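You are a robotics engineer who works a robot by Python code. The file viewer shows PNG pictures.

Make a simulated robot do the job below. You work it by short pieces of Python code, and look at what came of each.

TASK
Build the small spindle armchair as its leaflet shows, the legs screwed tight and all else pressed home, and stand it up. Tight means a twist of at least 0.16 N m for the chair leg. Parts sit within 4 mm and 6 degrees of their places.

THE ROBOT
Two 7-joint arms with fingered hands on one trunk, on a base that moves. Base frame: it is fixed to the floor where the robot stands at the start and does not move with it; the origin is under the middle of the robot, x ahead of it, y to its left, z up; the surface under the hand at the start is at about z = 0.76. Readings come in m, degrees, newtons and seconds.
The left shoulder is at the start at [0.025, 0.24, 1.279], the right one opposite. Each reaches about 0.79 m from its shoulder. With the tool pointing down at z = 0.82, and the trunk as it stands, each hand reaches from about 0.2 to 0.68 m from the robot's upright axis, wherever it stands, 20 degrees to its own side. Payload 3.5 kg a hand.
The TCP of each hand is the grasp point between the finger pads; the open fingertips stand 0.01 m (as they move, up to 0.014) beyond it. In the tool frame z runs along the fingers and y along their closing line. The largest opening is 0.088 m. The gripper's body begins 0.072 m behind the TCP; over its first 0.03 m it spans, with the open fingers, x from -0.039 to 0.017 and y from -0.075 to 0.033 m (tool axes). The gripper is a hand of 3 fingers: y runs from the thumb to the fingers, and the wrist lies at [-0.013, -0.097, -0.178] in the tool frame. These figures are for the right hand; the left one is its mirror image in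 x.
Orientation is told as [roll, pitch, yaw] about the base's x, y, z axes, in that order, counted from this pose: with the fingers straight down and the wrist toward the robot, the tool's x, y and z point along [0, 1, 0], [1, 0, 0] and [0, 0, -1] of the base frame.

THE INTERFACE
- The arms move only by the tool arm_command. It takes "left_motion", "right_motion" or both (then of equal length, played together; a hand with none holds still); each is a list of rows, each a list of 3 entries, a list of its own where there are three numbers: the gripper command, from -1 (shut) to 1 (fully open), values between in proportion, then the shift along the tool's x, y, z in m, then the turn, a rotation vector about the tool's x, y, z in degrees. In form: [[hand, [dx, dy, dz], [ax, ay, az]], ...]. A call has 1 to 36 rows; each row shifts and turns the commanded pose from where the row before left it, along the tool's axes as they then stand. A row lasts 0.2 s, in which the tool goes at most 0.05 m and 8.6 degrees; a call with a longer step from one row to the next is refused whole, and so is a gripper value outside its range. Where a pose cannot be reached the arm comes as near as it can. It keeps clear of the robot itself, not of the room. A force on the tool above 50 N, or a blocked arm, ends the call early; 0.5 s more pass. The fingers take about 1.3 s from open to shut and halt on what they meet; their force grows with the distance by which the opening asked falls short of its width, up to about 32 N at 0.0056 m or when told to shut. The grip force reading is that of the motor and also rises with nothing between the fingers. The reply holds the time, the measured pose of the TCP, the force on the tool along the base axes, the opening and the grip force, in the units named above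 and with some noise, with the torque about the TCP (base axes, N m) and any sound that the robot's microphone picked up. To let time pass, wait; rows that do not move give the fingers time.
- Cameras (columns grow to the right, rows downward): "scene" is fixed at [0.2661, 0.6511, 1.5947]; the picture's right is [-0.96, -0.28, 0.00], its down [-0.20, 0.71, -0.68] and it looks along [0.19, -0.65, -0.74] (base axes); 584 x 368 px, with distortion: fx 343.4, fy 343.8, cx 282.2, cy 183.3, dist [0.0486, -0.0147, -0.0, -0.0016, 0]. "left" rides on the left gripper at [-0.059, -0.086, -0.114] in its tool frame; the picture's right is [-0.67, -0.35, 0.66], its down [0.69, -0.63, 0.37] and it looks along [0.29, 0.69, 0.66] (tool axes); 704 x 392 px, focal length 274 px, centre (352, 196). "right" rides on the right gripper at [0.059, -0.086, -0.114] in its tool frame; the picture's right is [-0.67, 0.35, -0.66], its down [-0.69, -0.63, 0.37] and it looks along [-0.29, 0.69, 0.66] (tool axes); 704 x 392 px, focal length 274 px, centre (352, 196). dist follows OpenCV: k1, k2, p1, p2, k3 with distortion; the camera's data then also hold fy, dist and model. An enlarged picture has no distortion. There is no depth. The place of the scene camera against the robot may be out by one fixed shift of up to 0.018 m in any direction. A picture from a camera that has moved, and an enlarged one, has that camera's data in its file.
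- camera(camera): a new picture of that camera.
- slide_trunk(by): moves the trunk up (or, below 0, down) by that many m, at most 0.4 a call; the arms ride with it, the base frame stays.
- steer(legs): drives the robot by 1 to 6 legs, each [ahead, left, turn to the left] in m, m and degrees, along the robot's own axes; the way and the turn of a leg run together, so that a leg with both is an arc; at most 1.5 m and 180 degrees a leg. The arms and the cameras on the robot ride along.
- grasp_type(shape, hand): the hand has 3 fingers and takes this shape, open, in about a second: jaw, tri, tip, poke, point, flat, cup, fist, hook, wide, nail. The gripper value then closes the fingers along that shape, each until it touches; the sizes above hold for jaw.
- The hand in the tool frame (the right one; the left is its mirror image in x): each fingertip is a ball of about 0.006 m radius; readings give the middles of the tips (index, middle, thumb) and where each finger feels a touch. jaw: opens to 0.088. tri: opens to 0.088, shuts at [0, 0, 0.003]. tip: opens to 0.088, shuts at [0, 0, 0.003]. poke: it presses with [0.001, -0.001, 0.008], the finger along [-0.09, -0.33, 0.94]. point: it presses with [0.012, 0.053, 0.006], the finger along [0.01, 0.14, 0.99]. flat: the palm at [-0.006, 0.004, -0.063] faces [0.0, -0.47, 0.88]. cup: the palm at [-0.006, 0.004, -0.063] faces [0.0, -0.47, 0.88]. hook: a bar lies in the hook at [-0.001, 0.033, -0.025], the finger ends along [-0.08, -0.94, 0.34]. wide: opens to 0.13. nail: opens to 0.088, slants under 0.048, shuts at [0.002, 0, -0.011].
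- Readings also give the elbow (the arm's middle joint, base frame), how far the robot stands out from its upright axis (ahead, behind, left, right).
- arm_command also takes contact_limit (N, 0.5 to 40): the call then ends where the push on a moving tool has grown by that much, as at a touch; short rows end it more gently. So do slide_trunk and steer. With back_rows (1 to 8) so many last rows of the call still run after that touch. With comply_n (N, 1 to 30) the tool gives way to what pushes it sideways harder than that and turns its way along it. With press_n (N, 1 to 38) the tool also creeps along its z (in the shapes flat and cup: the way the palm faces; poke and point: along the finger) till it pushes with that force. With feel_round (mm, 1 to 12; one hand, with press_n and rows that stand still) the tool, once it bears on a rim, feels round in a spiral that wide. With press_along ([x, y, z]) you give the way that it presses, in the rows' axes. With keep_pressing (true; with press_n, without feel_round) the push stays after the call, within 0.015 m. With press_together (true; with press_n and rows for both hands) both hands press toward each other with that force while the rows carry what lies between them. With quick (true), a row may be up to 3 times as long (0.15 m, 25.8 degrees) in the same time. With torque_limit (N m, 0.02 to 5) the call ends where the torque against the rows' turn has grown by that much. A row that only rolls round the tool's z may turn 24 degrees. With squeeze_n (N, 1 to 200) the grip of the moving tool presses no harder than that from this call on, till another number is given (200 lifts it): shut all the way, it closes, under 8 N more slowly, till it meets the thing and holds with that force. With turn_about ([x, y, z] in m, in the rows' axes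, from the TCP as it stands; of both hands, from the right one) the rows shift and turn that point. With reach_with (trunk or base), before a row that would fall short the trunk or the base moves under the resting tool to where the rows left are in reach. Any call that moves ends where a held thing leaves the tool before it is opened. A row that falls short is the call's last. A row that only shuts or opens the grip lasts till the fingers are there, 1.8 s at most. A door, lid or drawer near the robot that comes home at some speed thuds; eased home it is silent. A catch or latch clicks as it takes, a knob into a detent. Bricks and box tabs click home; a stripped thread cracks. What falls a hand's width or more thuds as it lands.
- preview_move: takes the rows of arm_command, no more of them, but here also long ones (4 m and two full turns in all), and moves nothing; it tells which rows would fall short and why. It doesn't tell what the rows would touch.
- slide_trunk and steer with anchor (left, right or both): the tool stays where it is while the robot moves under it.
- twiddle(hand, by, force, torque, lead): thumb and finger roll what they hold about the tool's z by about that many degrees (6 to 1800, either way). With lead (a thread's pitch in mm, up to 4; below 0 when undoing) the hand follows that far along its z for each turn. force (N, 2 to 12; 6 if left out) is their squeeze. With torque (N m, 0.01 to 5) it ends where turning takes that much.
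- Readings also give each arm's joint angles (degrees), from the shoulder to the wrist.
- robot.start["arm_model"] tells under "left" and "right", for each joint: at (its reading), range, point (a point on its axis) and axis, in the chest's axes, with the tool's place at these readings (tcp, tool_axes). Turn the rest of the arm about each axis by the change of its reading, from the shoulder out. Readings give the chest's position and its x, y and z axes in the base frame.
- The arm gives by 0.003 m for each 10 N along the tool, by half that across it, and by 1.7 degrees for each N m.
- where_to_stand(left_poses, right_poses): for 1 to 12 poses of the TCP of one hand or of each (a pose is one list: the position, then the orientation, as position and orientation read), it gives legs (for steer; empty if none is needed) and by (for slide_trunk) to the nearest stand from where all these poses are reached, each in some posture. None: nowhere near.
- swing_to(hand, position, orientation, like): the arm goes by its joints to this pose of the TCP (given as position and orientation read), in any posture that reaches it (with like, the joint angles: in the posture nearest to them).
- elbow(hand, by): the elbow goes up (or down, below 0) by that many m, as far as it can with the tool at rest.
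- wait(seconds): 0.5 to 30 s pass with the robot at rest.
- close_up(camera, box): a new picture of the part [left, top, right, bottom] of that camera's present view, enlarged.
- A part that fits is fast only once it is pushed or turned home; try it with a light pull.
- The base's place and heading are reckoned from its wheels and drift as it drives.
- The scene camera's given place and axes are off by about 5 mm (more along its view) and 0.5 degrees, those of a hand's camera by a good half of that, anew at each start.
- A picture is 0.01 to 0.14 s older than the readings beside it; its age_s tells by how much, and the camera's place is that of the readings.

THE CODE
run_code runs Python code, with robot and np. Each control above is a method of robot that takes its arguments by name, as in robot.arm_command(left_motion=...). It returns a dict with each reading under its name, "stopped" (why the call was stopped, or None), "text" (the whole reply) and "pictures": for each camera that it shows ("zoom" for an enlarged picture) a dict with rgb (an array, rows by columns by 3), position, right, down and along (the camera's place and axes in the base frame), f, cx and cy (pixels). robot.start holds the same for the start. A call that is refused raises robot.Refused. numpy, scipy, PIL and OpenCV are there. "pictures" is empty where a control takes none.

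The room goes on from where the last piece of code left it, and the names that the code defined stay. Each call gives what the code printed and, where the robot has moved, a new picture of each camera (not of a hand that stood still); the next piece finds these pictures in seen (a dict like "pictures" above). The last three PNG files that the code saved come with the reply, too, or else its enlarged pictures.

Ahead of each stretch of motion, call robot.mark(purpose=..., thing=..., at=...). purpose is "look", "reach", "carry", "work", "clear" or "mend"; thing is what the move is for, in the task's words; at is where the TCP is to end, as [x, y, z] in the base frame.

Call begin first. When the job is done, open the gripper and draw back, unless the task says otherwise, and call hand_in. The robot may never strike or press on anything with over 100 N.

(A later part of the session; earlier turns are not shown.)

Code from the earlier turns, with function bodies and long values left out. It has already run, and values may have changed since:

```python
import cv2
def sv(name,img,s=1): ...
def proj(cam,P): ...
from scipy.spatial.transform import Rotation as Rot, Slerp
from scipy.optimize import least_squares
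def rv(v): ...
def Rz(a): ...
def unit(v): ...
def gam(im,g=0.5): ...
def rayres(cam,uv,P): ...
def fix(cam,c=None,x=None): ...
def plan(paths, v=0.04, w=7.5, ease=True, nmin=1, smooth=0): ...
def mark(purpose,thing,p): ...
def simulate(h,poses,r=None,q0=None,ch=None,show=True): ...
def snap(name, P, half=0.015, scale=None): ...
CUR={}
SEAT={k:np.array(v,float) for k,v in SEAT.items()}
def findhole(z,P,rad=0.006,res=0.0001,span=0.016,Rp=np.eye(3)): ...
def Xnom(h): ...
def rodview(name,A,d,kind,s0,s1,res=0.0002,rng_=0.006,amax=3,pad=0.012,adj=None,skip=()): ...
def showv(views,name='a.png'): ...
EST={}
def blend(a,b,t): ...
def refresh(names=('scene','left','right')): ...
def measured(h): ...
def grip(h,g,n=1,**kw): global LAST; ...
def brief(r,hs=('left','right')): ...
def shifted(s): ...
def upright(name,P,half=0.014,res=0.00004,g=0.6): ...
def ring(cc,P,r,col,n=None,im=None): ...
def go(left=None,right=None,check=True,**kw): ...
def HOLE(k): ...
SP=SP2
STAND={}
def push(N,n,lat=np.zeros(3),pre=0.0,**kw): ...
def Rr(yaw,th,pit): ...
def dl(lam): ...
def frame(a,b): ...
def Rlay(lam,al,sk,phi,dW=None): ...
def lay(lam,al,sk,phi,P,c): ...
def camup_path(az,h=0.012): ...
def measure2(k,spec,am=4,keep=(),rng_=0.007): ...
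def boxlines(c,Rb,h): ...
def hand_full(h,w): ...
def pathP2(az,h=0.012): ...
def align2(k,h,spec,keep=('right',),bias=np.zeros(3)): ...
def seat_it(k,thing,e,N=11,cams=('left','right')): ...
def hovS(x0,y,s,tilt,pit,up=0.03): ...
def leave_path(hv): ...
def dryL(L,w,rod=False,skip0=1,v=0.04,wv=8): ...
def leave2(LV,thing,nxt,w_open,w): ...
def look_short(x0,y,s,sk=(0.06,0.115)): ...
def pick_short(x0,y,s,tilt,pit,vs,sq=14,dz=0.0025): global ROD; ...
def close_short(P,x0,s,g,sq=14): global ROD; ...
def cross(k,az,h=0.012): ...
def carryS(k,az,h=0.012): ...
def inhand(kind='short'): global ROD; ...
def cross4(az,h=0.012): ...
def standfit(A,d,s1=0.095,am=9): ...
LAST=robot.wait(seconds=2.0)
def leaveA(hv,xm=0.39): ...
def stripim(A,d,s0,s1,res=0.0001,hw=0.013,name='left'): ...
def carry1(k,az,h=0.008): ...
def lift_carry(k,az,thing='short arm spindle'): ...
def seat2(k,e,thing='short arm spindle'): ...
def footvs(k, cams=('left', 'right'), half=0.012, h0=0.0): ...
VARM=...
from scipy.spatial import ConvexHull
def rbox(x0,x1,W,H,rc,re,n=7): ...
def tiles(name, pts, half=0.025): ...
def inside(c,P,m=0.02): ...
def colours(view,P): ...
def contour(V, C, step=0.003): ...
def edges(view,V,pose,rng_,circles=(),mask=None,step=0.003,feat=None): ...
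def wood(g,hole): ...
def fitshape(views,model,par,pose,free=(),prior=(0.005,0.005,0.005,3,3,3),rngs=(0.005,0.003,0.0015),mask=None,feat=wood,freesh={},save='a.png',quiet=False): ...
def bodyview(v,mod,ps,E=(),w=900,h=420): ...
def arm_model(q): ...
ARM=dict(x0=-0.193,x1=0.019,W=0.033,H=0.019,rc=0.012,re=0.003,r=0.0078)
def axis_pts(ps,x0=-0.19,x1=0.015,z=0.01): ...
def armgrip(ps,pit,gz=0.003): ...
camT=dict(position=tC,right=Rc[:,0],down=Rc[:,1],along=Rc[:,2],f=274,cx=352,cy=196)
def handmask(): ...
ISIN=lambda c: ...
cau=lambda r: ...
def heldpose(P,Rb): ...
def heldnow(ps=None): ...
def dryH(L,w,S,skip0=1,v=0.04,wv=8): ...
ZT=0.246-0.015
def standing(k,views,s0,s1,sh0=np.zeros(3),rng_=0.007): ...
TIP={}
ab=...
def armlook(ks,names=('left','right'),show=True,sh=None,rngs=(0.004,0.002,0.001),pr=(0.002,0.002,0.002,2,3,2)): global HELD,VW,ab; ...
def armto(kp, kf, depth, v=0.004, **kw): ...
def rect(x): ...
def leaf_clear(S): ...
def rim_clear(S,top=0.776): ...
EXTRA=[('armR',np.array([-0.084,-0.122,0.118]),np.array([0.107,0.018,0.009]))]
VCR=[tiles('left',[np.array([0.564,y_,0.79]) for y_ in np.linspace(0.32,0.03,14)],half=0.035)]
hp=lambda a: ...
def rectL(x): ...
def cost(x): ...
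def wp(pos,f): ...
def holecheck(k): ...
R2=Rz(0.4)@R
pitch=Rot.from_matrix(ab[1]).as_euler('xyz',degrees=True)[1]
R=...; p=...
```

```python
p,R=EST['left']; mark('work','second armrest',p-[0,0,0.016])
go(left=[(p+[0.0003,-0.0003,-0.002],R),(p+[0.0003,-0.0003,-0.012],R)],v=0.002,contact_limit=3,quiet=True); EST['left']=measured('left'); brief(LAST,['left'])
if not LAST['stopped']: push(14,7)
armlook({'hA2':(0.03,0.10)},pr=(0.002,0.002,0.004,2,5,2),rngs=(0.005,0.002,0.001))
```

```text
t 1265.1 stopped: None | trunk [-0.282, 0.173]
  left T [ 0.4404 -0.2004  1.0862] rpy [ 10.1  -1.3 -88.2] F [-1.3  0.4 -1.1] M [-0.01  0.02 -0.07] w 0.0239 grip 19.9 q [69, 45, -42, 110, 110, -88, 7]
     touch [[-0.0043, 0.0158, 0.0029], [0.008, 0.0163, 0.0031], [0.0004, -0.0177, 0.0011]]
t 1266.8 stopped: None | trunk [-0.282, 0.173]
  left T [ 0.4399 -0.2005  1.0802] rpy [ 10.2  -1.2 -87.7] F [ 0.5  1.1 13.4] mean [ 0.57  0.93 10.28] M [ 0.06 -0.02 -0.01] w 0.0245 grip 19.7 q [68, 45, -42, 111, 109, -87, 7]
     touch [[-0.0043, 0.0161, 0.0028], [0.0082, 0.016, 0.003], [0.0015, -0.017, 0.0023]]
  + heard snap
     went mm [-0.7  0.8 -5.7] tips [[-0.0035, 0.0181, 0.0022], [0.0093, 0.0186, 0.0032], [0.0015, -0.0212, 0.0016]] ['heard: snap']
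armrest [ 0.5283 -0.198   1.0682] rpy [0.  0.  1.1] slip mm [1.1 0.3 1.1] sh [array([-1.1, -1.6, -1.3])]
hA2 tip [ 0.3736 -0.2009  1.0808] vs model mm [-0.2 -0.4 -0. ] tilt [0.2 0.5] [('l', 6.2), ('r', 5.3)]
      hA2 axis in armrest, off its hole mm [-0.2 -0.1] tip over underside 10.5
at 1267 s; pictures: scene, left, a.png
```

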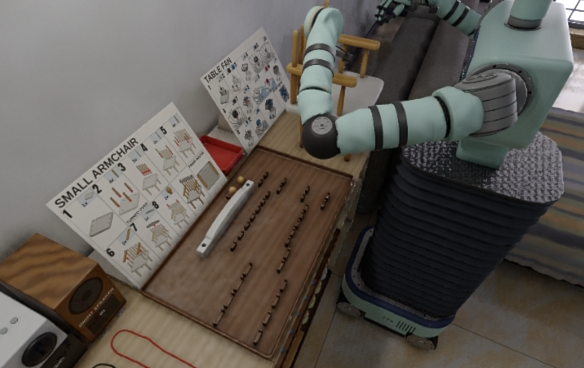

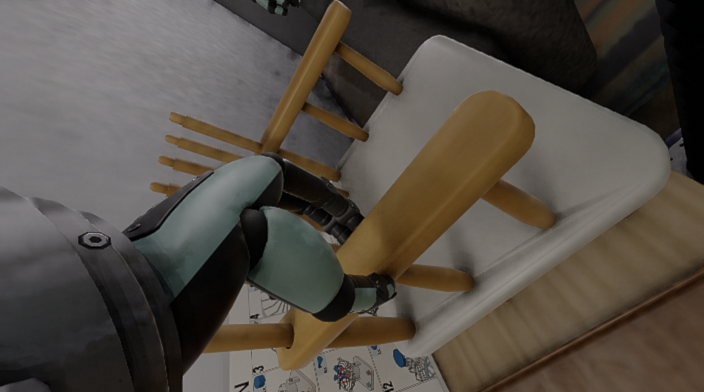

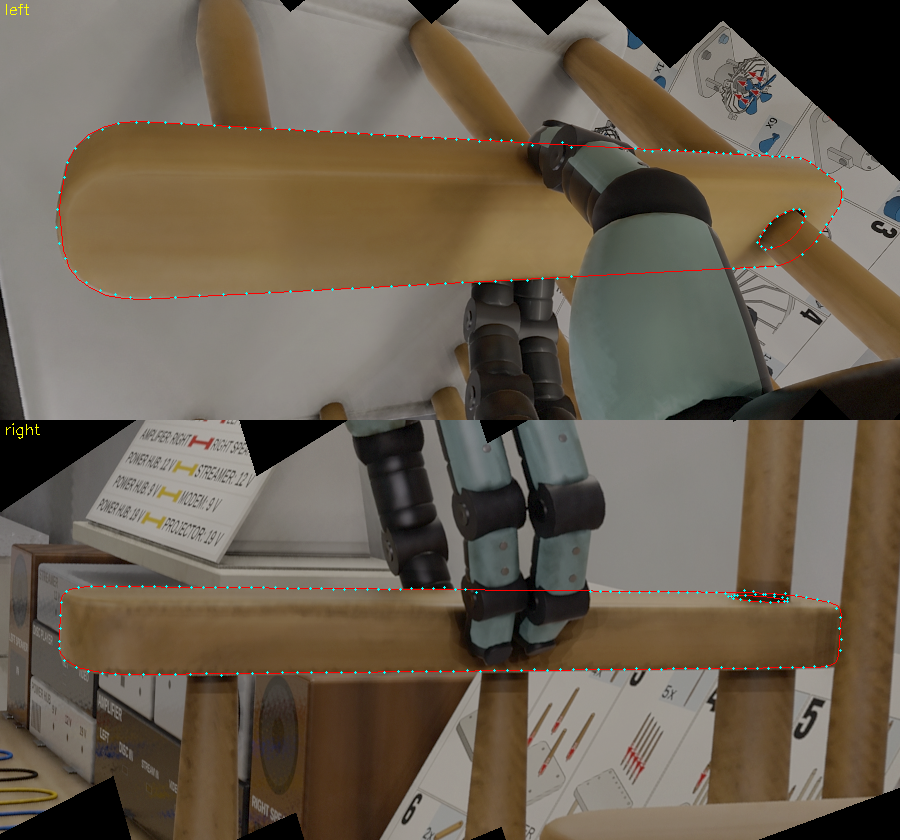

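```python
EXTRA.append(('armL',np.array([-0.084,0.122,0.118]),np.array([0.107,0.018,0.009])))
def crest_model(q):
    V=rbox(-q['L']/2,q['L']/2,q['W'],q['H'],q['rc'],q['re'],n=4)
    return V,[(np.array([s*0.122,0,q['H']]),q['r'],1) for s in (-1,1)]+[(np.array([s*0.122,0,0]),0.0063,-1) for s in (-1,1)]+[(np.array([s*0.038,0,0]),0.0047,-1) for s in (-2,-1,0,1,2)]
CR=dict(L=0.288,W=0.022,H=0.034,rc=0.003,re=0.002,r=0.0062); ARCH=[0.100,0.020]
def archV(q): 
    xs=np.linspace(-1,1,15); return np.array([[x*ARCH[0],s*q['W']/2,q['H']+0.002+ARCH[1]*np.sqrt(max(1-x*x,0))*1.0] for x in xs for s in (-1,1)]+[[x*ARCH[0],s*q['W']/2,q['H']-0.003] for x in (-1,1) for s in (-1,1)])
_edges0=edges
def edges(view,V,pose,rng_,circles=(),mask=None,step=0.003,feat=None):
    ob=_edges0(view,V,pose,rng_,circles,mask,step,feat)
    if feat is white: ob=[o for o in ob if o[1][0]=='c' or not (abs((V[o[1][1]]+(V[o[1][2]]-V[o[1][1]])*o[1][3])[0])<0.125 and min(V[o[1][1]][2],V[o[1][2]][2])>0.02 and hidden(view,pose,V[o[1][1]]+(V[o[1][2]]-V[o[1][1]])*o[1][3]))]
    return ob
def hidden(view,pose,Pb):
    Cb=pose[1].T@(view['C']-pose[0]+view['sh']); A_=archV(CR); v=unit(A_.mean(0)-Cb); a=unit(np.cross(v,[0.1,0.2,0.97])); b=np.cross(v,a); D=np.r_[A_,[Pb]]-Cb; q=np.c_[D@a,D@b]/(D@v)[:,None]
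    eq=ConvexHull(q[:-1]).equations; return (eq[:,:2]@q[-1]+eq[:,2]).max()<0.003/np.linalg.norm(Pb-Cb)
def white(g,hole): return -g.mean(1) if hole else np.abs(g.mean(1))+1.2*np.abs(g[:,0]-g[:,2])
ISW=lambda c:((c[:,0]-c[:,2])/(c[:,0]+c[:,2]+6)<0.13)*1.0
ISWOOD=ISIN; ISIN=ISW
refresh(('scene',)); c0=(np.array([0.563,0.176,0.7668]),Rz(90)); cpts=lambda ps:[ps[0]+ps[1]@np.array([x,0,0.02]) for x in np.linspace(-0.14,0.14,15)]
vs_=tiles('scene',cpts(c0),half=0.045); vs_['sh']=np.array([-0.0015,0.003,-0.001])
for v in VCR: v['sh']=np.zeros(3)
qc,c1=fitshape([VCR[0],VCR[2],VCR[1],vs_],crest_model,CR,c0,free=('L','W','H','r'),prior=(0.005,0.005,0.001,0.2,0.2,2),rngs=(0.006,0.004,0.002,0.0015),feat=white,freesh={1:0.002,2:0.002,3:0.002}); print({k:round(float(v),4) for k,v in qc.items()},c1[0],Rot.from_matrix(c1[1]).as_euler('xyz',degrees=True))
```

```text
left n 40 med mm 0.03 sh [0. 0. 0.]
   left n 128 med mm 0.15 sh [-0.1  0.1 -0.4]
   left n 40 med mm 0.11 sh [ 0.  -1.1  0.3]
   scene n 145 med mm 0.13 sh [-0.6  2.6 -0.7]
{'L': 0.2849, 'W': 0.0224, 'H': 0.0337, 'rc': 0.003, 're': 0.002, 'r': 0.0062} [0.5647 0.1789 0.7669] [-0.0086 -0.1205 90.6905]
at 1267 s; pictures: a.png
```

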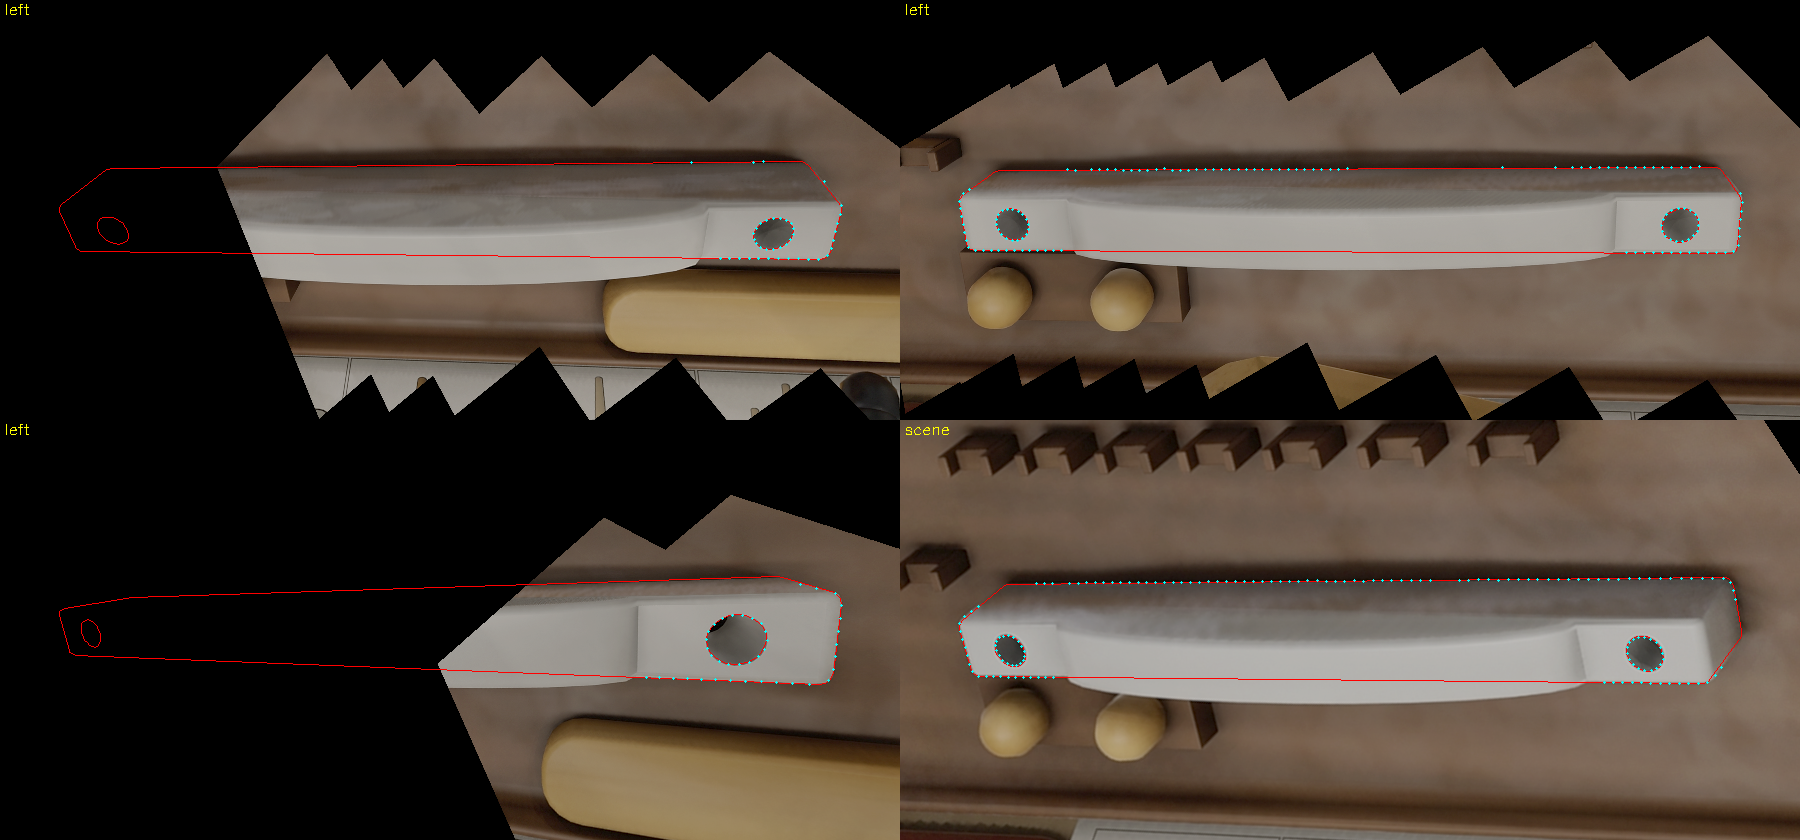

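```python
CR.update(qc); CR['H']=0.034
GC=np.array([0,0,0.033])
def crestgrip(ps,pit):
    R=ps[1]@Rr(0,0,pit); return (ps[0]+ps[1]@GC-R@np.array([0.0012,-0.0005,0.003]),R)
tC,Rc=Xnom('left'); im=gam(VARM[0]['rgb'],0.7).copy(); V,cir=crest_model(CR)
for pit,col in ((0,(255,0,0)),(10,(0,255,0)),(-10,(0,255,255))):
    t=crestgrip((np.zeros(3),np.eye(3)),pit); q=proj(camT,(V-t[0])@t[1]); cv2.polylines(im,[q[ConvexHull(q).vertices].astype(np.int32)],True,col,1)
    for sx in (-0.122,0.122):
        for zz in (0.034,-0.02): q=proj(camT,(np.array([[sx,0,zz]])-t[0])@t[1])[0]; cv2.circle(im,(int(q[0]),int(q[1])),5 if zz>0 else 2,col,1)
sv('a.png',im,1.6)
c1=(c1[0],Rz(90.7)); tg=crestgrip(c1,0); hv=(tg[0]+[0,0,0.04],tg[1]); p,R=EST['left']
def wp(pos,f): return (np.array(pos,float),blend((p,R),hv,f)[1])
LV=[(p+[-0.002,0,0.035],R),wp([0.43,-0.09,1.115],0.15),wp([0.48,0.06,1.02],0.65),wp([0.555,0.17,0.90],1),hv]
lg=dryL(LV+[tg],0.036,skip0=2)
tp=crestgrip((HOLE('hS3')+[0,0,ZT+0.01],SP[1]@Rz(90)),0)
L=[(tg[0]+[0,0,0.06],tg[1]),(np.array([0.47,0.1,1.08]),tg[1]),(np.array([0.45,-0.1,1.22]),tg[1]),(np.array([0.47,-0.3,1.245]),tp[1]),tp,(tp[0]-[0,0,0.027],tp[1])]
pl=plan({'left':[tg]+L},0.04,8,smooth=1)['left']; q_,lg2=simulate('left',pl,q0=lg[-1][5]); print([(np.round(l[5]).astype(int).tolist(),np.round(l[3],2).tolist()) for l in lg2[::4]])
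```

```text
left hand ('tray', 6) [27, 53, 74, 96, 121, 147, 175, 204, 193, 174, 149, 123, 94, 59, 27, 6]
left err 0.0001 margin 24 body 0.190 low elbow [0.1921 0.2204 1.0542] q end [ 34.  53. -35.  70.  64. -49.  31.]
    room clearance of forearm (0.136, array([0.468 , 0.1892, 0.9807]), 'table')
   forearm ('tray', 154)
   every row is in reach 18 hands 315
left err 0.0000 margin 21 body 0.086 low elbow [0.1895 0.2299 1.0658] q end [ 106.   17.  -57.   69.  100. -120.  110.]
    room clearance of forearm (0.163, array([0.4679, 0.1891, 1.0076]), 'table')
[([34, 56, -34, 74, 66, -53, 34], [0.19, 0.23, 1.07]), ([34, 72, -29, 102, 76, -73, 56], [0.16, 0.27, 1.13]), ([47, 82, -27, 120, 95, -93, 77], [0.17, 0.28, 1.21]), ([81, 69, -43, 121, 113, -119, 107], [0.26, 0.22, 1.26]), ([103, 47, -56, 106, 120, -127, 124], [0.32, 0.1, 1.32]), ([110, 21, -57, 76, 108, -125, 116], [0.34, -0.04, 1.32])]
at 1267 s; pictures: scene, a.png
```

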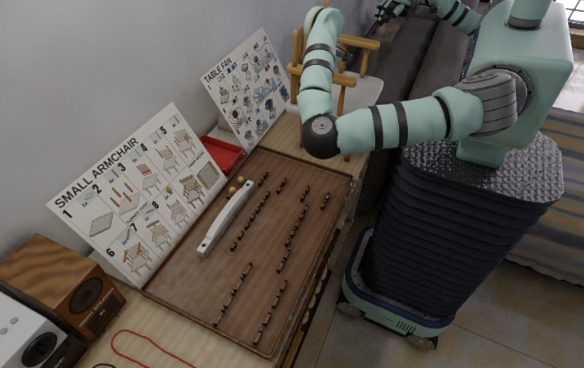

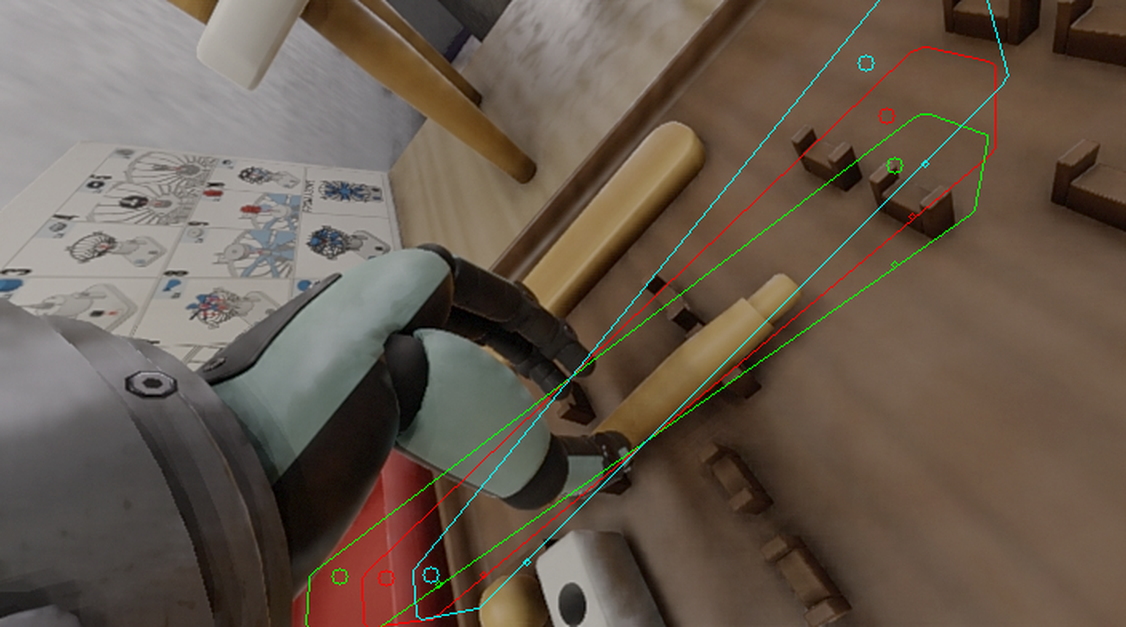

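```python
leave2(LV,'second armrest','crest rail',0.048,0.036)
vl=tiles('left',cpts(c1),half=0.035); _,c2=fitshape([vl],crest_model,CR,c1,prior=(0.004,0.004,0.0015,0.2,0.3,2),rngs=(0.005,0.003,0.0015),feat=white); print(c2[0],Rot.from_matrix(c2[1]).as_euler('xyz',degrees=True))
VKN=[tiles('left',[np.array([0.6,y_,0.79]) for y_ in (0.04,0.09)],half=0.02)]
```

```text
t 1269.2 stopped: None | trunk [-0.282, 0.173]
  left T [ 0.4407 -0.2     1.0798] rpy [ 10.1  -1.2 -87.5] F [ 0.4  0.9 -0.3] mean [-0.02  0.1  -0.2 ] M [-0.02  0.07  0.02] w 0.0479 grip 0.1 q [68, 45, -42, 111, 110, -87, 8]
     tips [[-0.0052, 0.0286, 0.0042], [0.0093, 0.0305, 0.0043], [0.0, -0.0313, 0.0031]]
t 1273.6 stopped: None | trunk [-0.282, 0.172]
  left T [0.5673 0.1743 0.8375] rpy [0.  0.2 0.6] F [ 0.8 -0.2  0.1] M [ 0.03 -0.01 -0.04] w 0.0357 grip 0.0 q [35, 57, -34, 75, 66, -54, 35]
   off target left [ 2.1 -2.6 -5.3] mm [-0.   0.2 -0.2] elbow [0.1873 0.2278 1.0756]
   left n 99 med mm 0.13 sh [0. 0. 0.]
[0.5643 0.1787 0.7663] [-0.1232  0.0497 90.7008]
at 1274 s; pictures: scene, left, a.png
```

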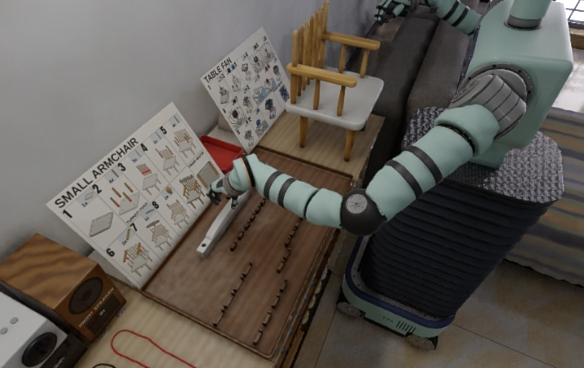

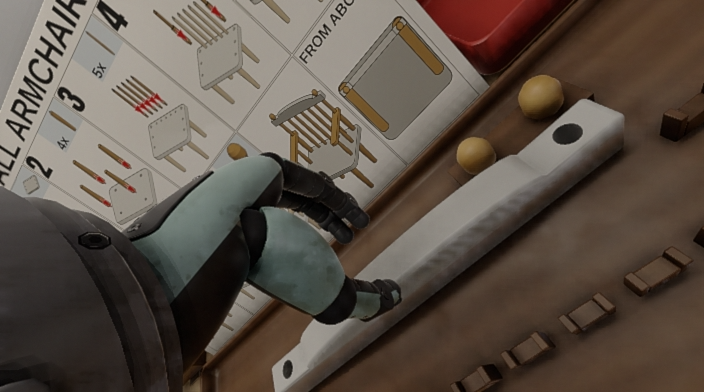

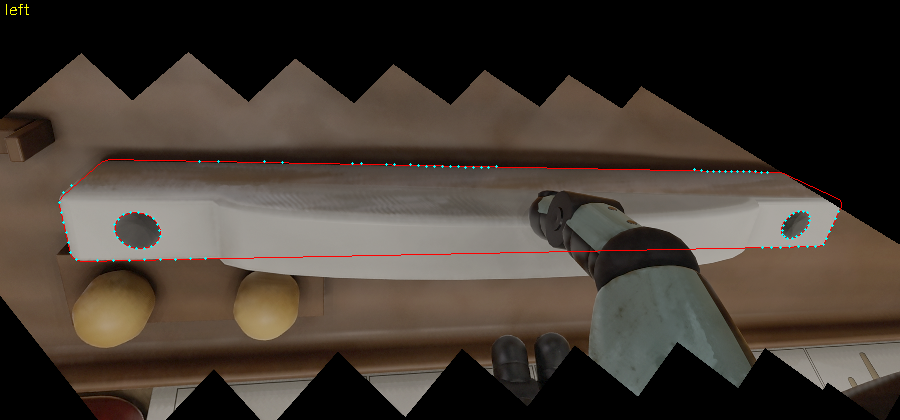

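```python
GC=np.array([0,0,0.028]); c1=(c2[0],Rz(90.7)); tg=crestgrip(c1,0); mark('reach','crest rail',tg[0])
go(left=[(tg[0]+[0,0,0.028],tg[1]),(tg[0]+[0,0,0.012],tg[1])],v=0.012,quiet=True); go(left=[tg],v=0.005,contact_limit=2.5,hold=1,quiet=True); EST['left']=measured('left'); brief(LAST,['left']); print('off',np.round((EST['left'][0]-tg[0])*1000,1))
assert not LAST['stopped'] and abs((EST['left'][0]-tg[0])[2])<0.004
grip('left',-1,n=3,squeeze_n=24); EST['left']=measured('left'); refresh(('left',))
vl=tiles('left',cpts(c1),half=0.035); _,c2=fitshape([vl],crest_model,CR,c1,prior=(0.004,0.004,0.001,1,0.5,2),rngs=(0.005,0.003,0.0015),feat=white); print(c2[0],Rot.from_matrix(c2[1]).as_euler('xyz',degrees=True))
p,R=EST['left']; print('touch in body',np.round((p+np.array(LAST['left_touch'])@R.T-c2[0])@c2[1]*1000,1))
HELD=(R.T@(c2[0]-p),R.T@c2[1])
CRS=np.array([[x,0,z,0.011] for x in np.linspace(-0.132,0.132,19) for z in (0.011,0.025)])
RCR=SP[1]@Rz(90); t=heldpose(HOLE('hS3')+[0,0,ZT+0.014],RCR)
L=[(p+[0,0,0.04],R),(np.array([0.51,0.14,0.97]),R),(np.array([0.46,0.06,1.14]),R),(np.array([0.45,-0.1,1.225]),t[1]),(np.array([0.48,-0.29,1.245]),t[1]),t]
lg=dryH(L,0.02,CRS)
```

```text
t 1275.9 stopped: None | trunk [-0.282, 0.172]
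  left T [0.5641 0.1785 0.7964] rpy [ 0.  -0.1  0.9] F [ 0.9 -0.1  0.2] M [0.02 0.02 0.01] w 0.0357 grip 0.1 q [33, 53, -35, 70, 63, -48, 32]
off [-0.1  1.  -0.3]
t 1277.6 stopped: None | trunk [-0.282, 0.172]
  left T [0.564  0.1788 0.7963] rpy [ 0.2 -0.1  1. ] F [-0.2  0.5  0.4] mean [0.27 0.1  0.03] M [ 0.03 -0.04  0.07] w 0.0156 grip 23.4 q [33, 53, -35, 70, 62, -48, 32]
     touch [[-0.0112, 0.0094, 0.0026], [0.0083, 0.0113, 0.0025], [-0.0001, -0.0124, 0.0024]]
     tips [[-0.0111, 0.0118, 0.0032], [0.0082, 0.0145, 0.0031], [-0.0003, -0.0154, 0.002]]
   left n 44 med mm 0.53 sh [0. 0. 0.]
[0.5664 0.1781 0.7664] [ 0.1284  0.3227 90.2251]
touch in body [[-10.7  -7.1  27.8]
 [  8.8  -8.7  28.1]
 [  0.1  14.9  28. ]]
left hand ('hS3_', 36) [60, 95, 130, 164, 199, 220, 217, 220, 224, 212, 183, 153, 124, 99, 73, 53, 50, 53, 48, 39, 36]
left err 0.0002 margin 22 body 0.081 low elbow [0.1799 0.2448 1.078 ] q end [ 110.   17.  -56.   67.  103. -123.  110.]
    room clearance of forearm (0.189, array([0.4567, 0.1822, 1.0339]), 'table')
   forearm ('hP1_', 174)
   every row is in reach 22 hands 256
   held [5, 31, 62, 96, 131, 163, 155, 135, 119, 102, 85, 73, 61, 56, 58, 55, 51, 47, 43, 33, 17, 8]
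   q [[33, 59, -33, 82, 65, -57, 41], [35, 75, -27, 109, 79, -78, 63], [56, 81, -29, 122, 101, -101, 84], [89, 65, -47, 119, 118, -123, 113], [106, 40, -58, 100, 118, -128, 125], [110, 17, -56, 67, 103, -123, 110]]
at 1278 s; pictures: scene, left, a.png
```

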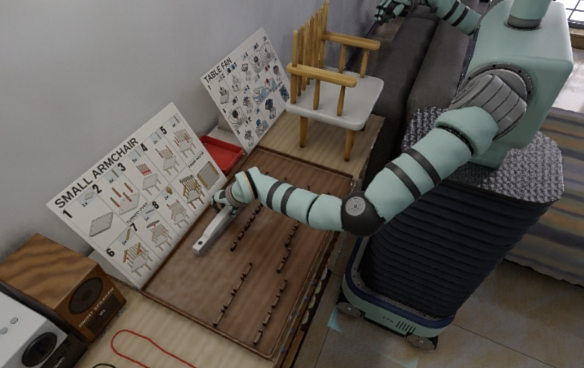

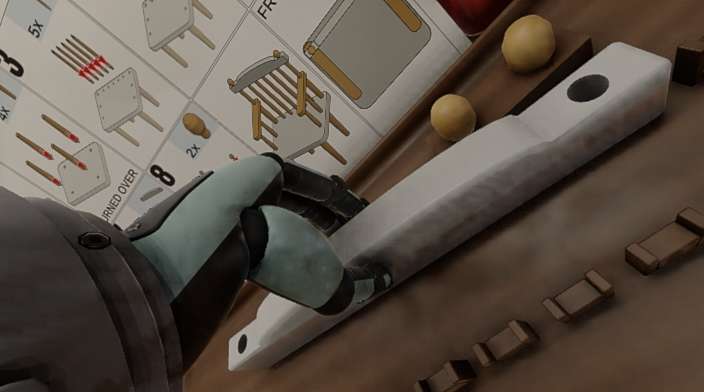

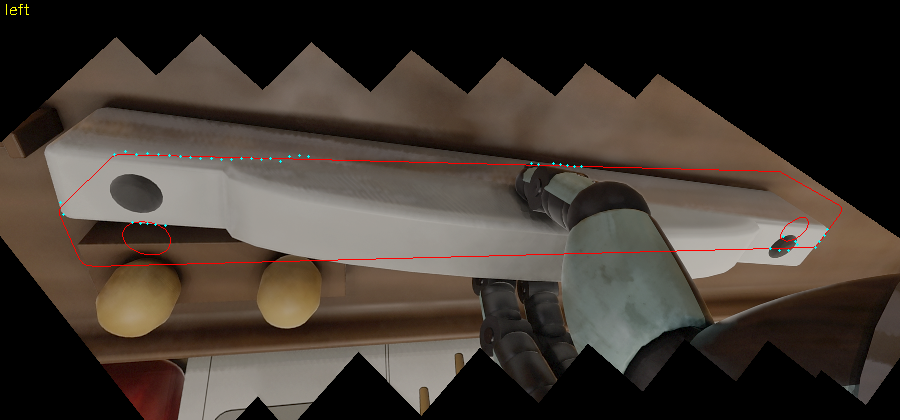

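```python
def holefit(v,ps,span=0.022):
    ob=[]
    for sx in (-0.122,0.122):
        P=ps[0]+ps[1]@np.array([sx,0,0.034])-v['sh']; z=snap(v['name'],P,half=span)
        if z is None: continue
        uv,Q,r_,sc,o=findhole(z,P,0.0062,span=span); ob.append(Q); print('   hole',sx,np.round(Q,4),round(r_*1000,1),round(sc,1))
    return ob
Q=holefit(vl,c1); yaw=np.degrees(np.arctan2(*(Q[1]-Q[0])[[1,0]])); c2=(0.5*(Q[0]+Q[1])-[0,0,0.034],Rz(yaw)); print(yaw)
_,c2=fitshape([vl],crest_model,CR,c2,prior=(0.003,0.003,0.001,1,0.5,2),rngs=(0.004,0.002,0.0015),feat=white); print(c2[0],Rot.from_matrix(c2[1]).as_euler('xyz',degrees=True))
p,R=EST['left']; print('touch in body',np.round((p+np.array(LAST['left_touch'])@R.T-c2[0])@c2[1]*1000,1)); HELD=(R.T@(c2[0]-p),R.T@c2[1])
t=heldpose(HOLE('hS3')+[0,0,ZT+0.014],RCR); mark('carry','crest rail',t[0])
go(left=[(p+[0,0,0.04],R)],v=0.012,quiet=True); EST['left']=measured('left'); brief(LAST,['left']); print(LAST['left_fingertips']); refresh(('left',))
ps=heldnow(); vl=tiles('left',cpts(ps),half=0.035); _,c2=fitshape([vl],crest_model,CR,ps,prior=(0.002,0.002,0.002,3,3,3),rngs=(0.007,0.004,0.002,0.0015),feat=white); print(c2[0]-ps[0],Rot.from_matrix(c2[1]).as_euler('xyz',degrees=True))
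```

```text
hole -0.122 [0.5519 0.0567 0.8003] 6.4 4.0
   hole 0.122 [0.5748 0.2992 0.8003] 6.4 4.3
84.6031373523372
   left n 109 med mm 0.04 sh [0. 0. 0.]
[0.5636 0.178  0.766 ] [-0.1351 -0.013  84.6368]
touch in body [[ -9.5 -10.9  28.3]
 [ 10.1 -10.6  28.4]
 [ -0.9  12.   28.5]]
t 1279.1 stopped: None | trunk [-0.282, 0.172]
  left T [0.5654 0.1792 0.8361] rpy [ 0.2 -0.2  0.9] F [ 0.2 -1.  -1.3] M [0.02 0.01 0.01] w 0.0147 grip 24.0 q [34, 57, -34, 76, 65, -54, 36]
     touch [[-0.0009, 0.0108, 0.0029], [0.0073, 0.0083, 0.001], [-0.0053, -0.0119, 0.0015]]
[[-0.001, 0.0129, 0.0031], [0.0091, 0.0104, 0.0006], [-0.0069, -0.0147, 0.0017]]
   left n 25 med mm 0.54 sh [0. 0. 0.]
[ 0.0024 -0.0003  0.0007] [ 0.6095  0.8803 82.0955]
at 1279 s; pictures: scene, left, a.png
```

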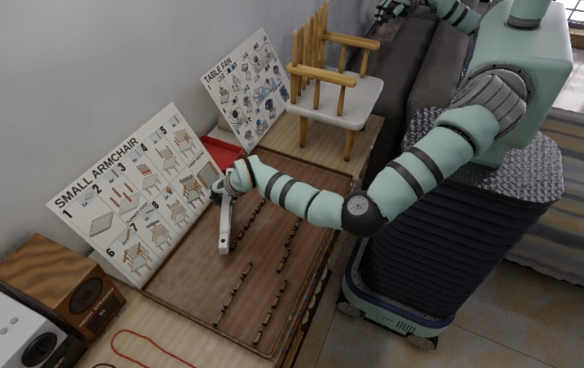

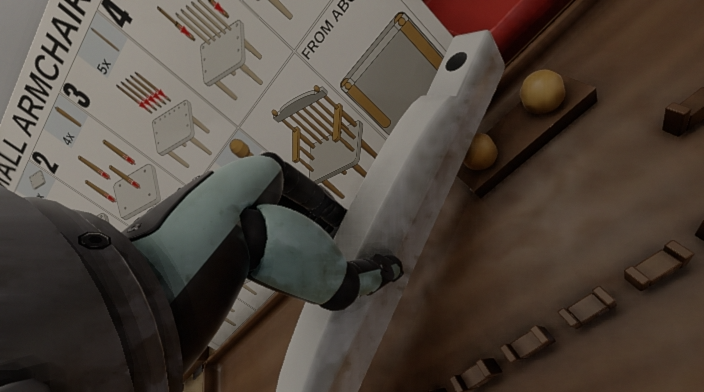

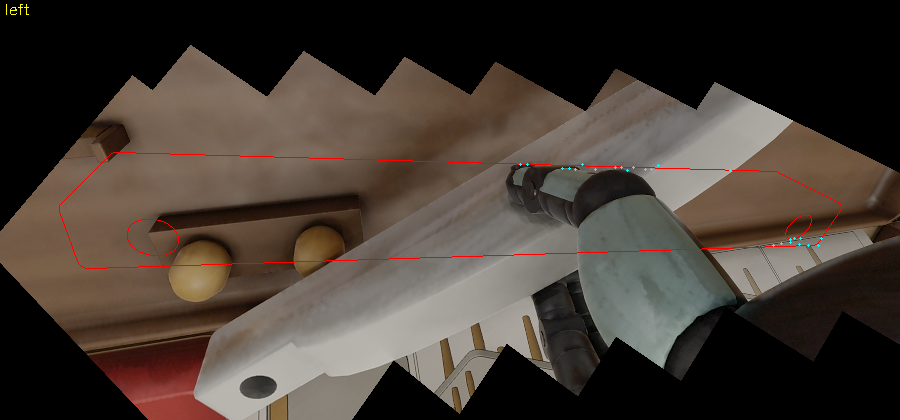

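```python
p,R=EST['left']; mark('mend','crest rail',p+[0,0,0.02])
go(left=[(p+[0,0,0.02],R)],v=0.012,hold=5,squeeze_n=12,quiet=True); EST['left']=measured('left'); brief(LAST,['left']); print(LAST['left_fingertips']); refresh()
```

```text
t 1280.9 stopped: None | trunk [-0.282, 0.172]
  left T [0.566  0.1789 0.8564] rpy [ 0.1 -0.2  0.9] F [-0.   0.1 -2. ] mean [-0.1  -0.08 -1.71] M [-0.01 -0.01  0.  ] w 0.0165 grip 11.9 q [34, 59, -33, 78, 67, -57, 38]
     touch [[-0.0049, 0.0103, 0.0033], [0.008, 0.0103, 0.0024], [0.0012, -0.0121, 0.0035]]
[[-0.0048, 0.0131, 0.0039], [0.0077, 0.0144, 0.0033], [0.0011, -0.0166, 0.0019]]
at 1281 s; pictures: scene, left
```

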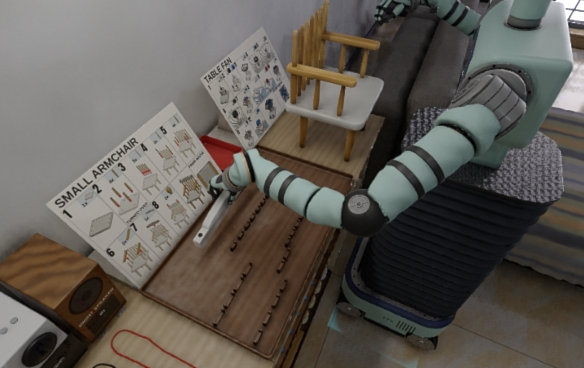

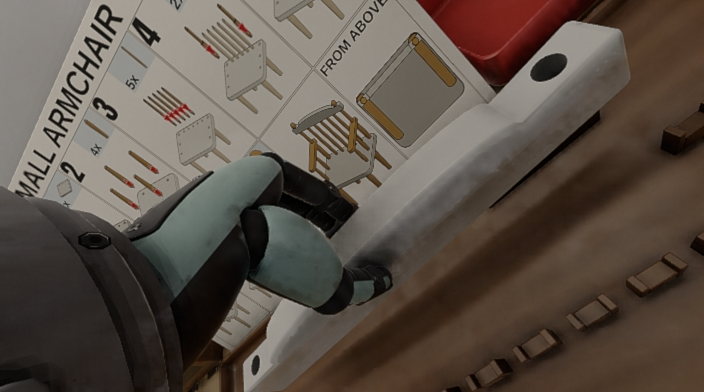

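```python
cl=fix(CUR['left']); p,R=EST['left']; tch=p+np.array(LAST['left_touch'])@R.T
def rs(x):
    P=np.array([0.565,0.178,0.826])+x[:3]; Rb=rv(x[3:])@Rz(90); T_=(tch-P)@Rb
    return np.r_[rayres(cl,(549,67),P+Rb@[-0.122,0,0.034])/0.0005,rayres(cl,(256,364),P+Rb@[0.122,0,0.034])/0.0005,(T_[:,1].mean()+0.0036)/0.0005,(T_[:,2].mean()-0.0284)/0.002,x[4]/2]
s=least_squares(rs,np.zeros(6),x_scale=[.001]*3+[1]*3); ps=(np.array([0.565,0.178,0.826])+s.x[:3],rv(s.x[3:])@Rz(90)); print(s.x,np.round(s.fun,1))
vl=tiles('left',cpts(ps),half=0.035); vs_=tiles('scene',cpts(ps),half=0.045); vs_['sh']=np.array([-0.0008,0.0026,-0.0007])
_,c2=fitshape([vl,vs_],crest_model,CR,ps,prior=(0.002,0.002,0.002,3,3,3),rngs=(0.005,0.003,0.002,0.0015),feat=white,freesh={1:0.0015}); print(c2[0],Rot.from_matrix(c2[1]).as_euler('xyz',degrees=True))
print('touch in body',np.round((tch-c2[0])@c2[1]*1000,1)); HELD=(R.T@(c2[0]-p),R.T@c2[1])
```

```text
[-0.0006  0.0007  0.0002 -5.4479  0.0753  0.1733] [ 0.   0.   0.   0.   0.1 -0.2  0. ]
   left n 90 med mm 0.06 sh [0. 0. 0.]
   scene n 111 med mm 0.16 sh [-0.6  4.7 -2.2]
[0.5632 0.1793 0.8264] [ 1.4607  5.5568 90.1909]
touch in body [[ -7.7 -11.7  27.2]
 [  5.  -11.5  29.4]
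 [ -1.9  10.8  27. ]]
at 1281 s; pictures: a.png
```

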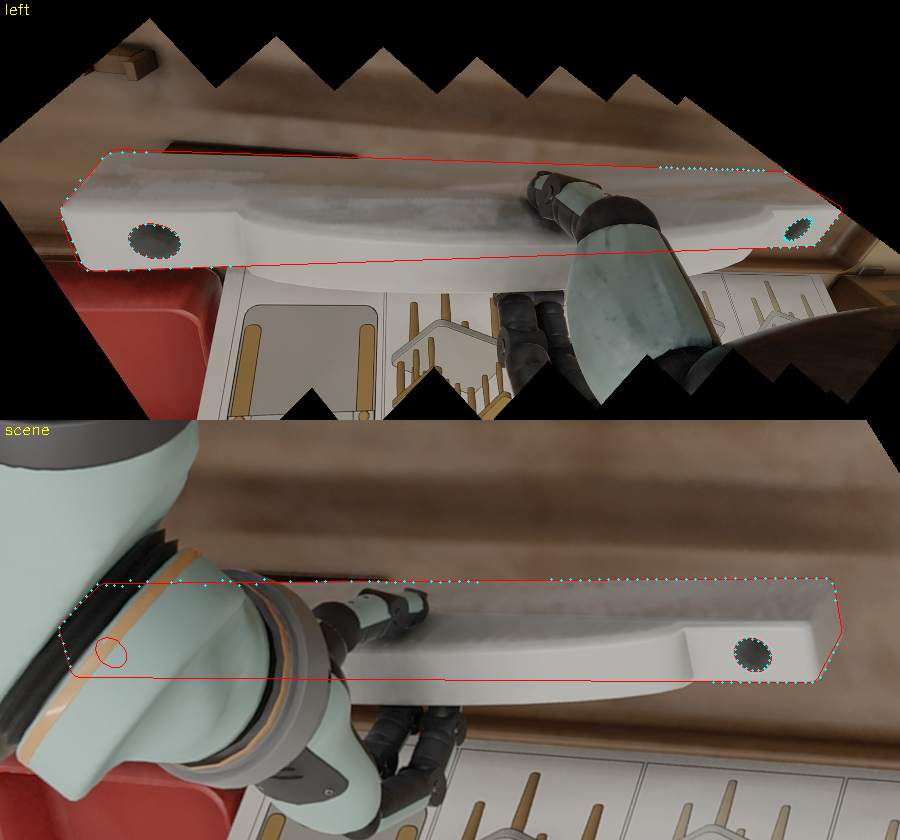

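```python
p,R=EST['left']; t=heldpose(HOLE('hS3')+[0,0,ZT+0.018],RCR); mark('carry','crest rail',t[0]-[0,0,0.03])
L=[(np.array([0.51,0.14,0.98]),t[1]),(np.array([0.46,0.06,1.14]),t[1]),(np.array([0.45,-0.1,1.232]),t[1]),(np.array([0.48,-0.29,1.25]),t[1]),t]
lg=dryH(L,0.02,CRS,v=0.032)
go(left=L,v=0.032,w=6,smooth=2,hold=2,quiet=True); EST['left']=measured('left'); brief(LAST,['left']); print(LAST['left_fingertips']); refresh()
ps=heldnow(); VW=[tiles('left',cpts(ps),half=0.035),tiles('right',cpts(ps),half=0.035)]; VW[1]['sh']=np.array([0,-0.001,-0.001])
_,cb=fitshape(VW,crest_model,CR,ps,prior=(0.002,0.002,0.002,3,3,3),rngs=(0.007,0.004,0.002,0.0015),feat=white,freesh={1:0.002}); print(cb[0],cb[0]-ps[0],Rot.from_matrix(cb[1]).as_euler('xyz',degrees=True))
```

```text
left hand ('hS3_', 41) [105, 133, 161, 189, 214, 207, 205, 206, 210, 211, 199, 174, 152, 129, 109, 90, 70, 56, 55, 58, 55, 49, 41, 41]
left err 0.0001 margin 20 body 0.071 low elbow [0.1738 0.2595 1.1003] q end [ 112.   13.  -56.   61.  101. -126.  108.]
    room clearance of forearm (0.234, array([0.4457, 0.1692, 1.0789]), 'table')
   forearm ('hP1_', 178)
   every row is in reach 25 hands 243
   held [48, 76, 105, 129, 155, 165, 155, 138, 125, 111, 97, 83, 76, 65, 60, 62, 62, 60, 56, 53, 50, 45, 33, 18, 12]
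   q [[33, 64, -32, 91, 66, -64, 48], [37, 76, -29, 114, 76, -84, 68], [56, 80, -30, 123, 98, -105, 85], [84, 68, -45, 122, 115, -126, 110], [104, 50, -57, 109, 122, -132, 124], [112, 27, -61, 85, 117, -133, 123]]
t 1287.2 stopped: None | trunk [-0.282, 0.172]
  left T [ 0.5272 -0.3239  1.2398] rpy [ 5.6 -1.7  0.6] F [-0.4  1.3 -2.5] mean [ 0.35 -0.18 -1.81] M [ 0.04 -0.    0.02] w 0.0164 grip 11.5 q [112, 15, -59, 64, 104, -125, 109]
     touch [[-0.0047, 0.009, 0.0035], [0.0074, 0.0102, 0.003], [-0.0019, -0.0115, 0.0029]]
[[-0.0048, 0.0131, 0.0039], [0.0077, 0.0144, 0.0033], [-0.0015, -0.0154, 0.0023]]
   left n 152 med mm 0.1 sh [0. 0. 0.]
   right n 254 med mm 0.14 sh [ 0.5  0.2 -1.4]
[ 0.5262 -0.3236  1.2081] [ 0.0008 -0.0025 -0.0011] [-0.6833  1.7522 91.9906]
at 1287 s; pictures: scene, left, a.png
```

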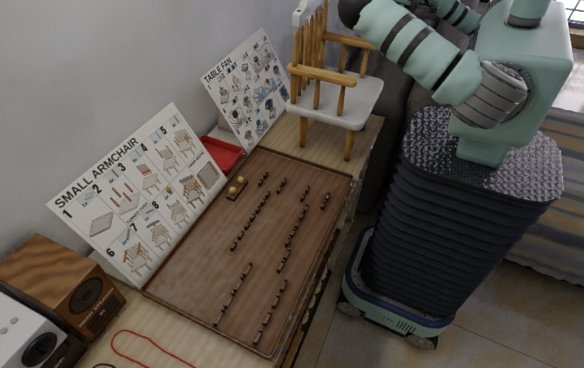

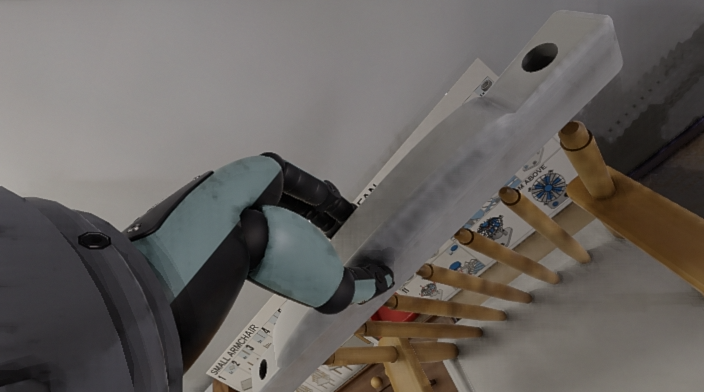

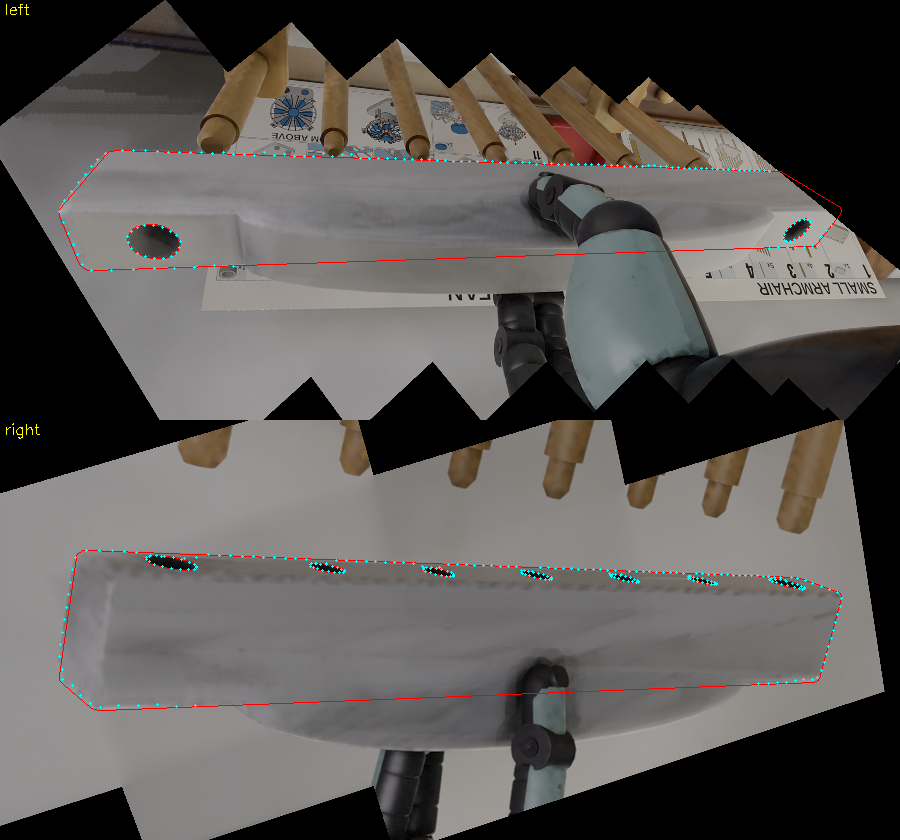

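```python
def crestlook(names=('left','right'),fit=True,rngs=(0.004,0.002,0.001),pr=(0.002,0.002,0.002,2,2,2),s1=0.228,ks=('hP1','hS2','hS4','hS5','hP2')):
    global HELD,cb,VW,ROW
    if fit:
        refresh(names); ps=heldnow(); sh=VW[1]['sh'].copy(); VW=[tiles(n,cpts(ps),half=0.035) for n in names]; VW[1]['sh']=sh
        _,cb=fitshape(VW,crest_model,CR,ps,prior=pr,rngs=rngs,feat=white,freesh={1:0.002},quiet=True); print('slip mm',np.round((cb[0]-ps[0])*1000,1),np.round(Rot.from_matrix(cb[1]@ps[1].T).as_rotvec(degrees=True),1))
    p,R=EST['left']; HELD=(R.T@(cb[0]-p),R.T@cb[1]); pl=[]; allv=[]
    for k in ks:
        A=HOLE(k)-[0,0,0.015]
        for v in VW:
            r_=rodview(v['name'],A,SP[1][:,2],STAND[k],0.165,s1,adj=shifted(v['sh']),amax=1.0,rng_=0.005)
            if r_ and r_['score']>4.5: pl.append((k,r_)); allv.append(r_)
    def rs(x): return np.r_[[((HOLE('hS3')+[x[0],x[1],0]+Rz(x[2])@SP[1]@(SEAT[k]+[0,0,r_['S'][1]-0.015])-r_['C'])@r_['N'])/0.0003 for k,r_ in pl],x/[0.004,0.004,1]]
    s=least_squares(rs,np.zeros(3),loss='soft_l1',x_scale=[.001,.001,.3]); ROW=(HOLE('hS3')+[s.x[0],s.x[1],0.229],Rz(s.x[2])@SP[1]@Rz(90))
    print('row shift',np.round(s.x*[1000,1000,1],2),'res',[(k[1:]+r_['name'][0],round(float(f)*0.3,1)) for (k,r_),f in zip(pl,s.fun)])
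    e=Rot.from_matrix(ROW[1].T@cb[1]).as_euler('xyz',degrees=True); print('crest vs row: roll, pitch, yaw',np.round(e,2))
    for sx,nm in ((0.122,'left end'),(-0.122,'right end')): print('   ',nm,'hole - post tip mm',np.round((cb[0]+cb[1]@[sx,0,0]-ROW[0]-ROW[1]@[sx,0,0])*1000,1))
    return allv
allv=crestlook(fit=False); showv(allv,'b.png')
```

```text
row shift [1.4  1.37 0.3 ] res [('P1l', 0.2), ('P1r', -0.0), ('S2l', -0.7), ('S2r', -0.1), ('S4l', 0.0), ('S4r', 0.0), ('S5l', -0.0), ('S5r', 0.1), ('P2l', 0.0), ('P2r', 0.1)]
crest vs row: roll, pitch, yaw [-0.66  1.75  1.52]
    left end hole - post tip mm [-7.1 -3.  16.5]
    right end hole - post tip mm [-0.7 -2.8 23.9]
at 1287 s; pictures: b.png
```

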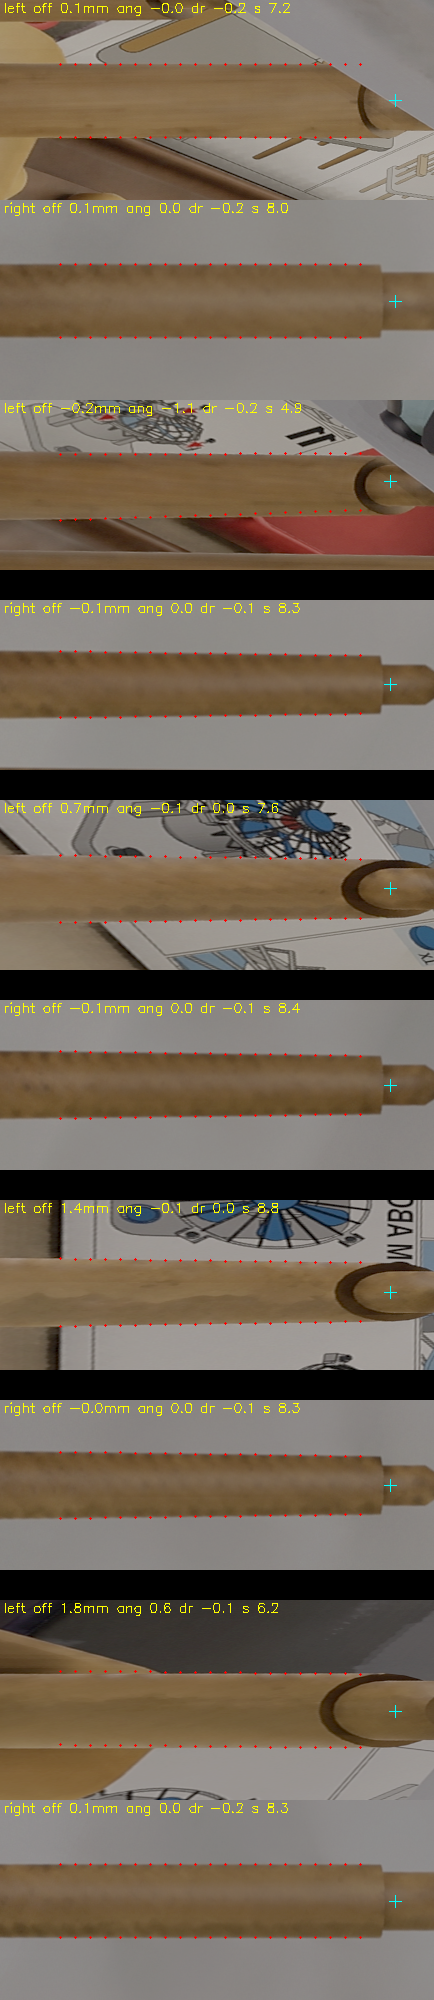

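```python
t=heldpose(ROW[0]+[0,0,0.0045],ROW[1]); go(left=[t],v=0.006,w=1.2,hold=1,quiet=True); EST['left']=measured('left'); brief(LAST,['left']); print(LAST['left_fingertips'])
allv=crestlook(s1=0.215)
```

```text
t 1288.4 stopped: None | trunk [-0.282, 0.172]
  left T [ 0.5315 -0.3224  1.225 ] rpy [ 7.4 -0.7 -1.1] F [ 0.5  0.1 -2.1] M [-0.01 -0.01 -0.01] w 0.0168 grip 12.3 q [111, 15, -59, 64, 102, -124, 106]
     touch [[-0.006, 0.0094, 0.0029], [0.0092, 0.0102, 0.0034], [0.0004, -0.0123, 0.0022]]
[[-0.0061, 0.0131, 0.0023], [0.0091, 0.0141, 0.0034], [-0.0015, -0.0154, 0.0023]]
slip mm [ 0.  -0.4 -0.1] [-0.6  0.1 -0.8]
row shift [1.32 1.64 0.29] res [('P1l', 0.3), ('P1r', -0.0), ('S2l', -0.7), ('S2r', -0.1), ('S4l', -0.1), ('S4r', 0.0), ('S5l', -0.1), ('S5r', 0.1), ('P2l', 0.1), ('P2r', 0.2)]
crest vs row: roll, pitch, yaw [ 0.39  0.61 -0.86]
    left end hole - post tip mm [ 2.3 -0.   3.3]
    right end hole - post tip mm [-1.4  0.   5.8]
at 1288 s; pictures: scene, left, a.png
```

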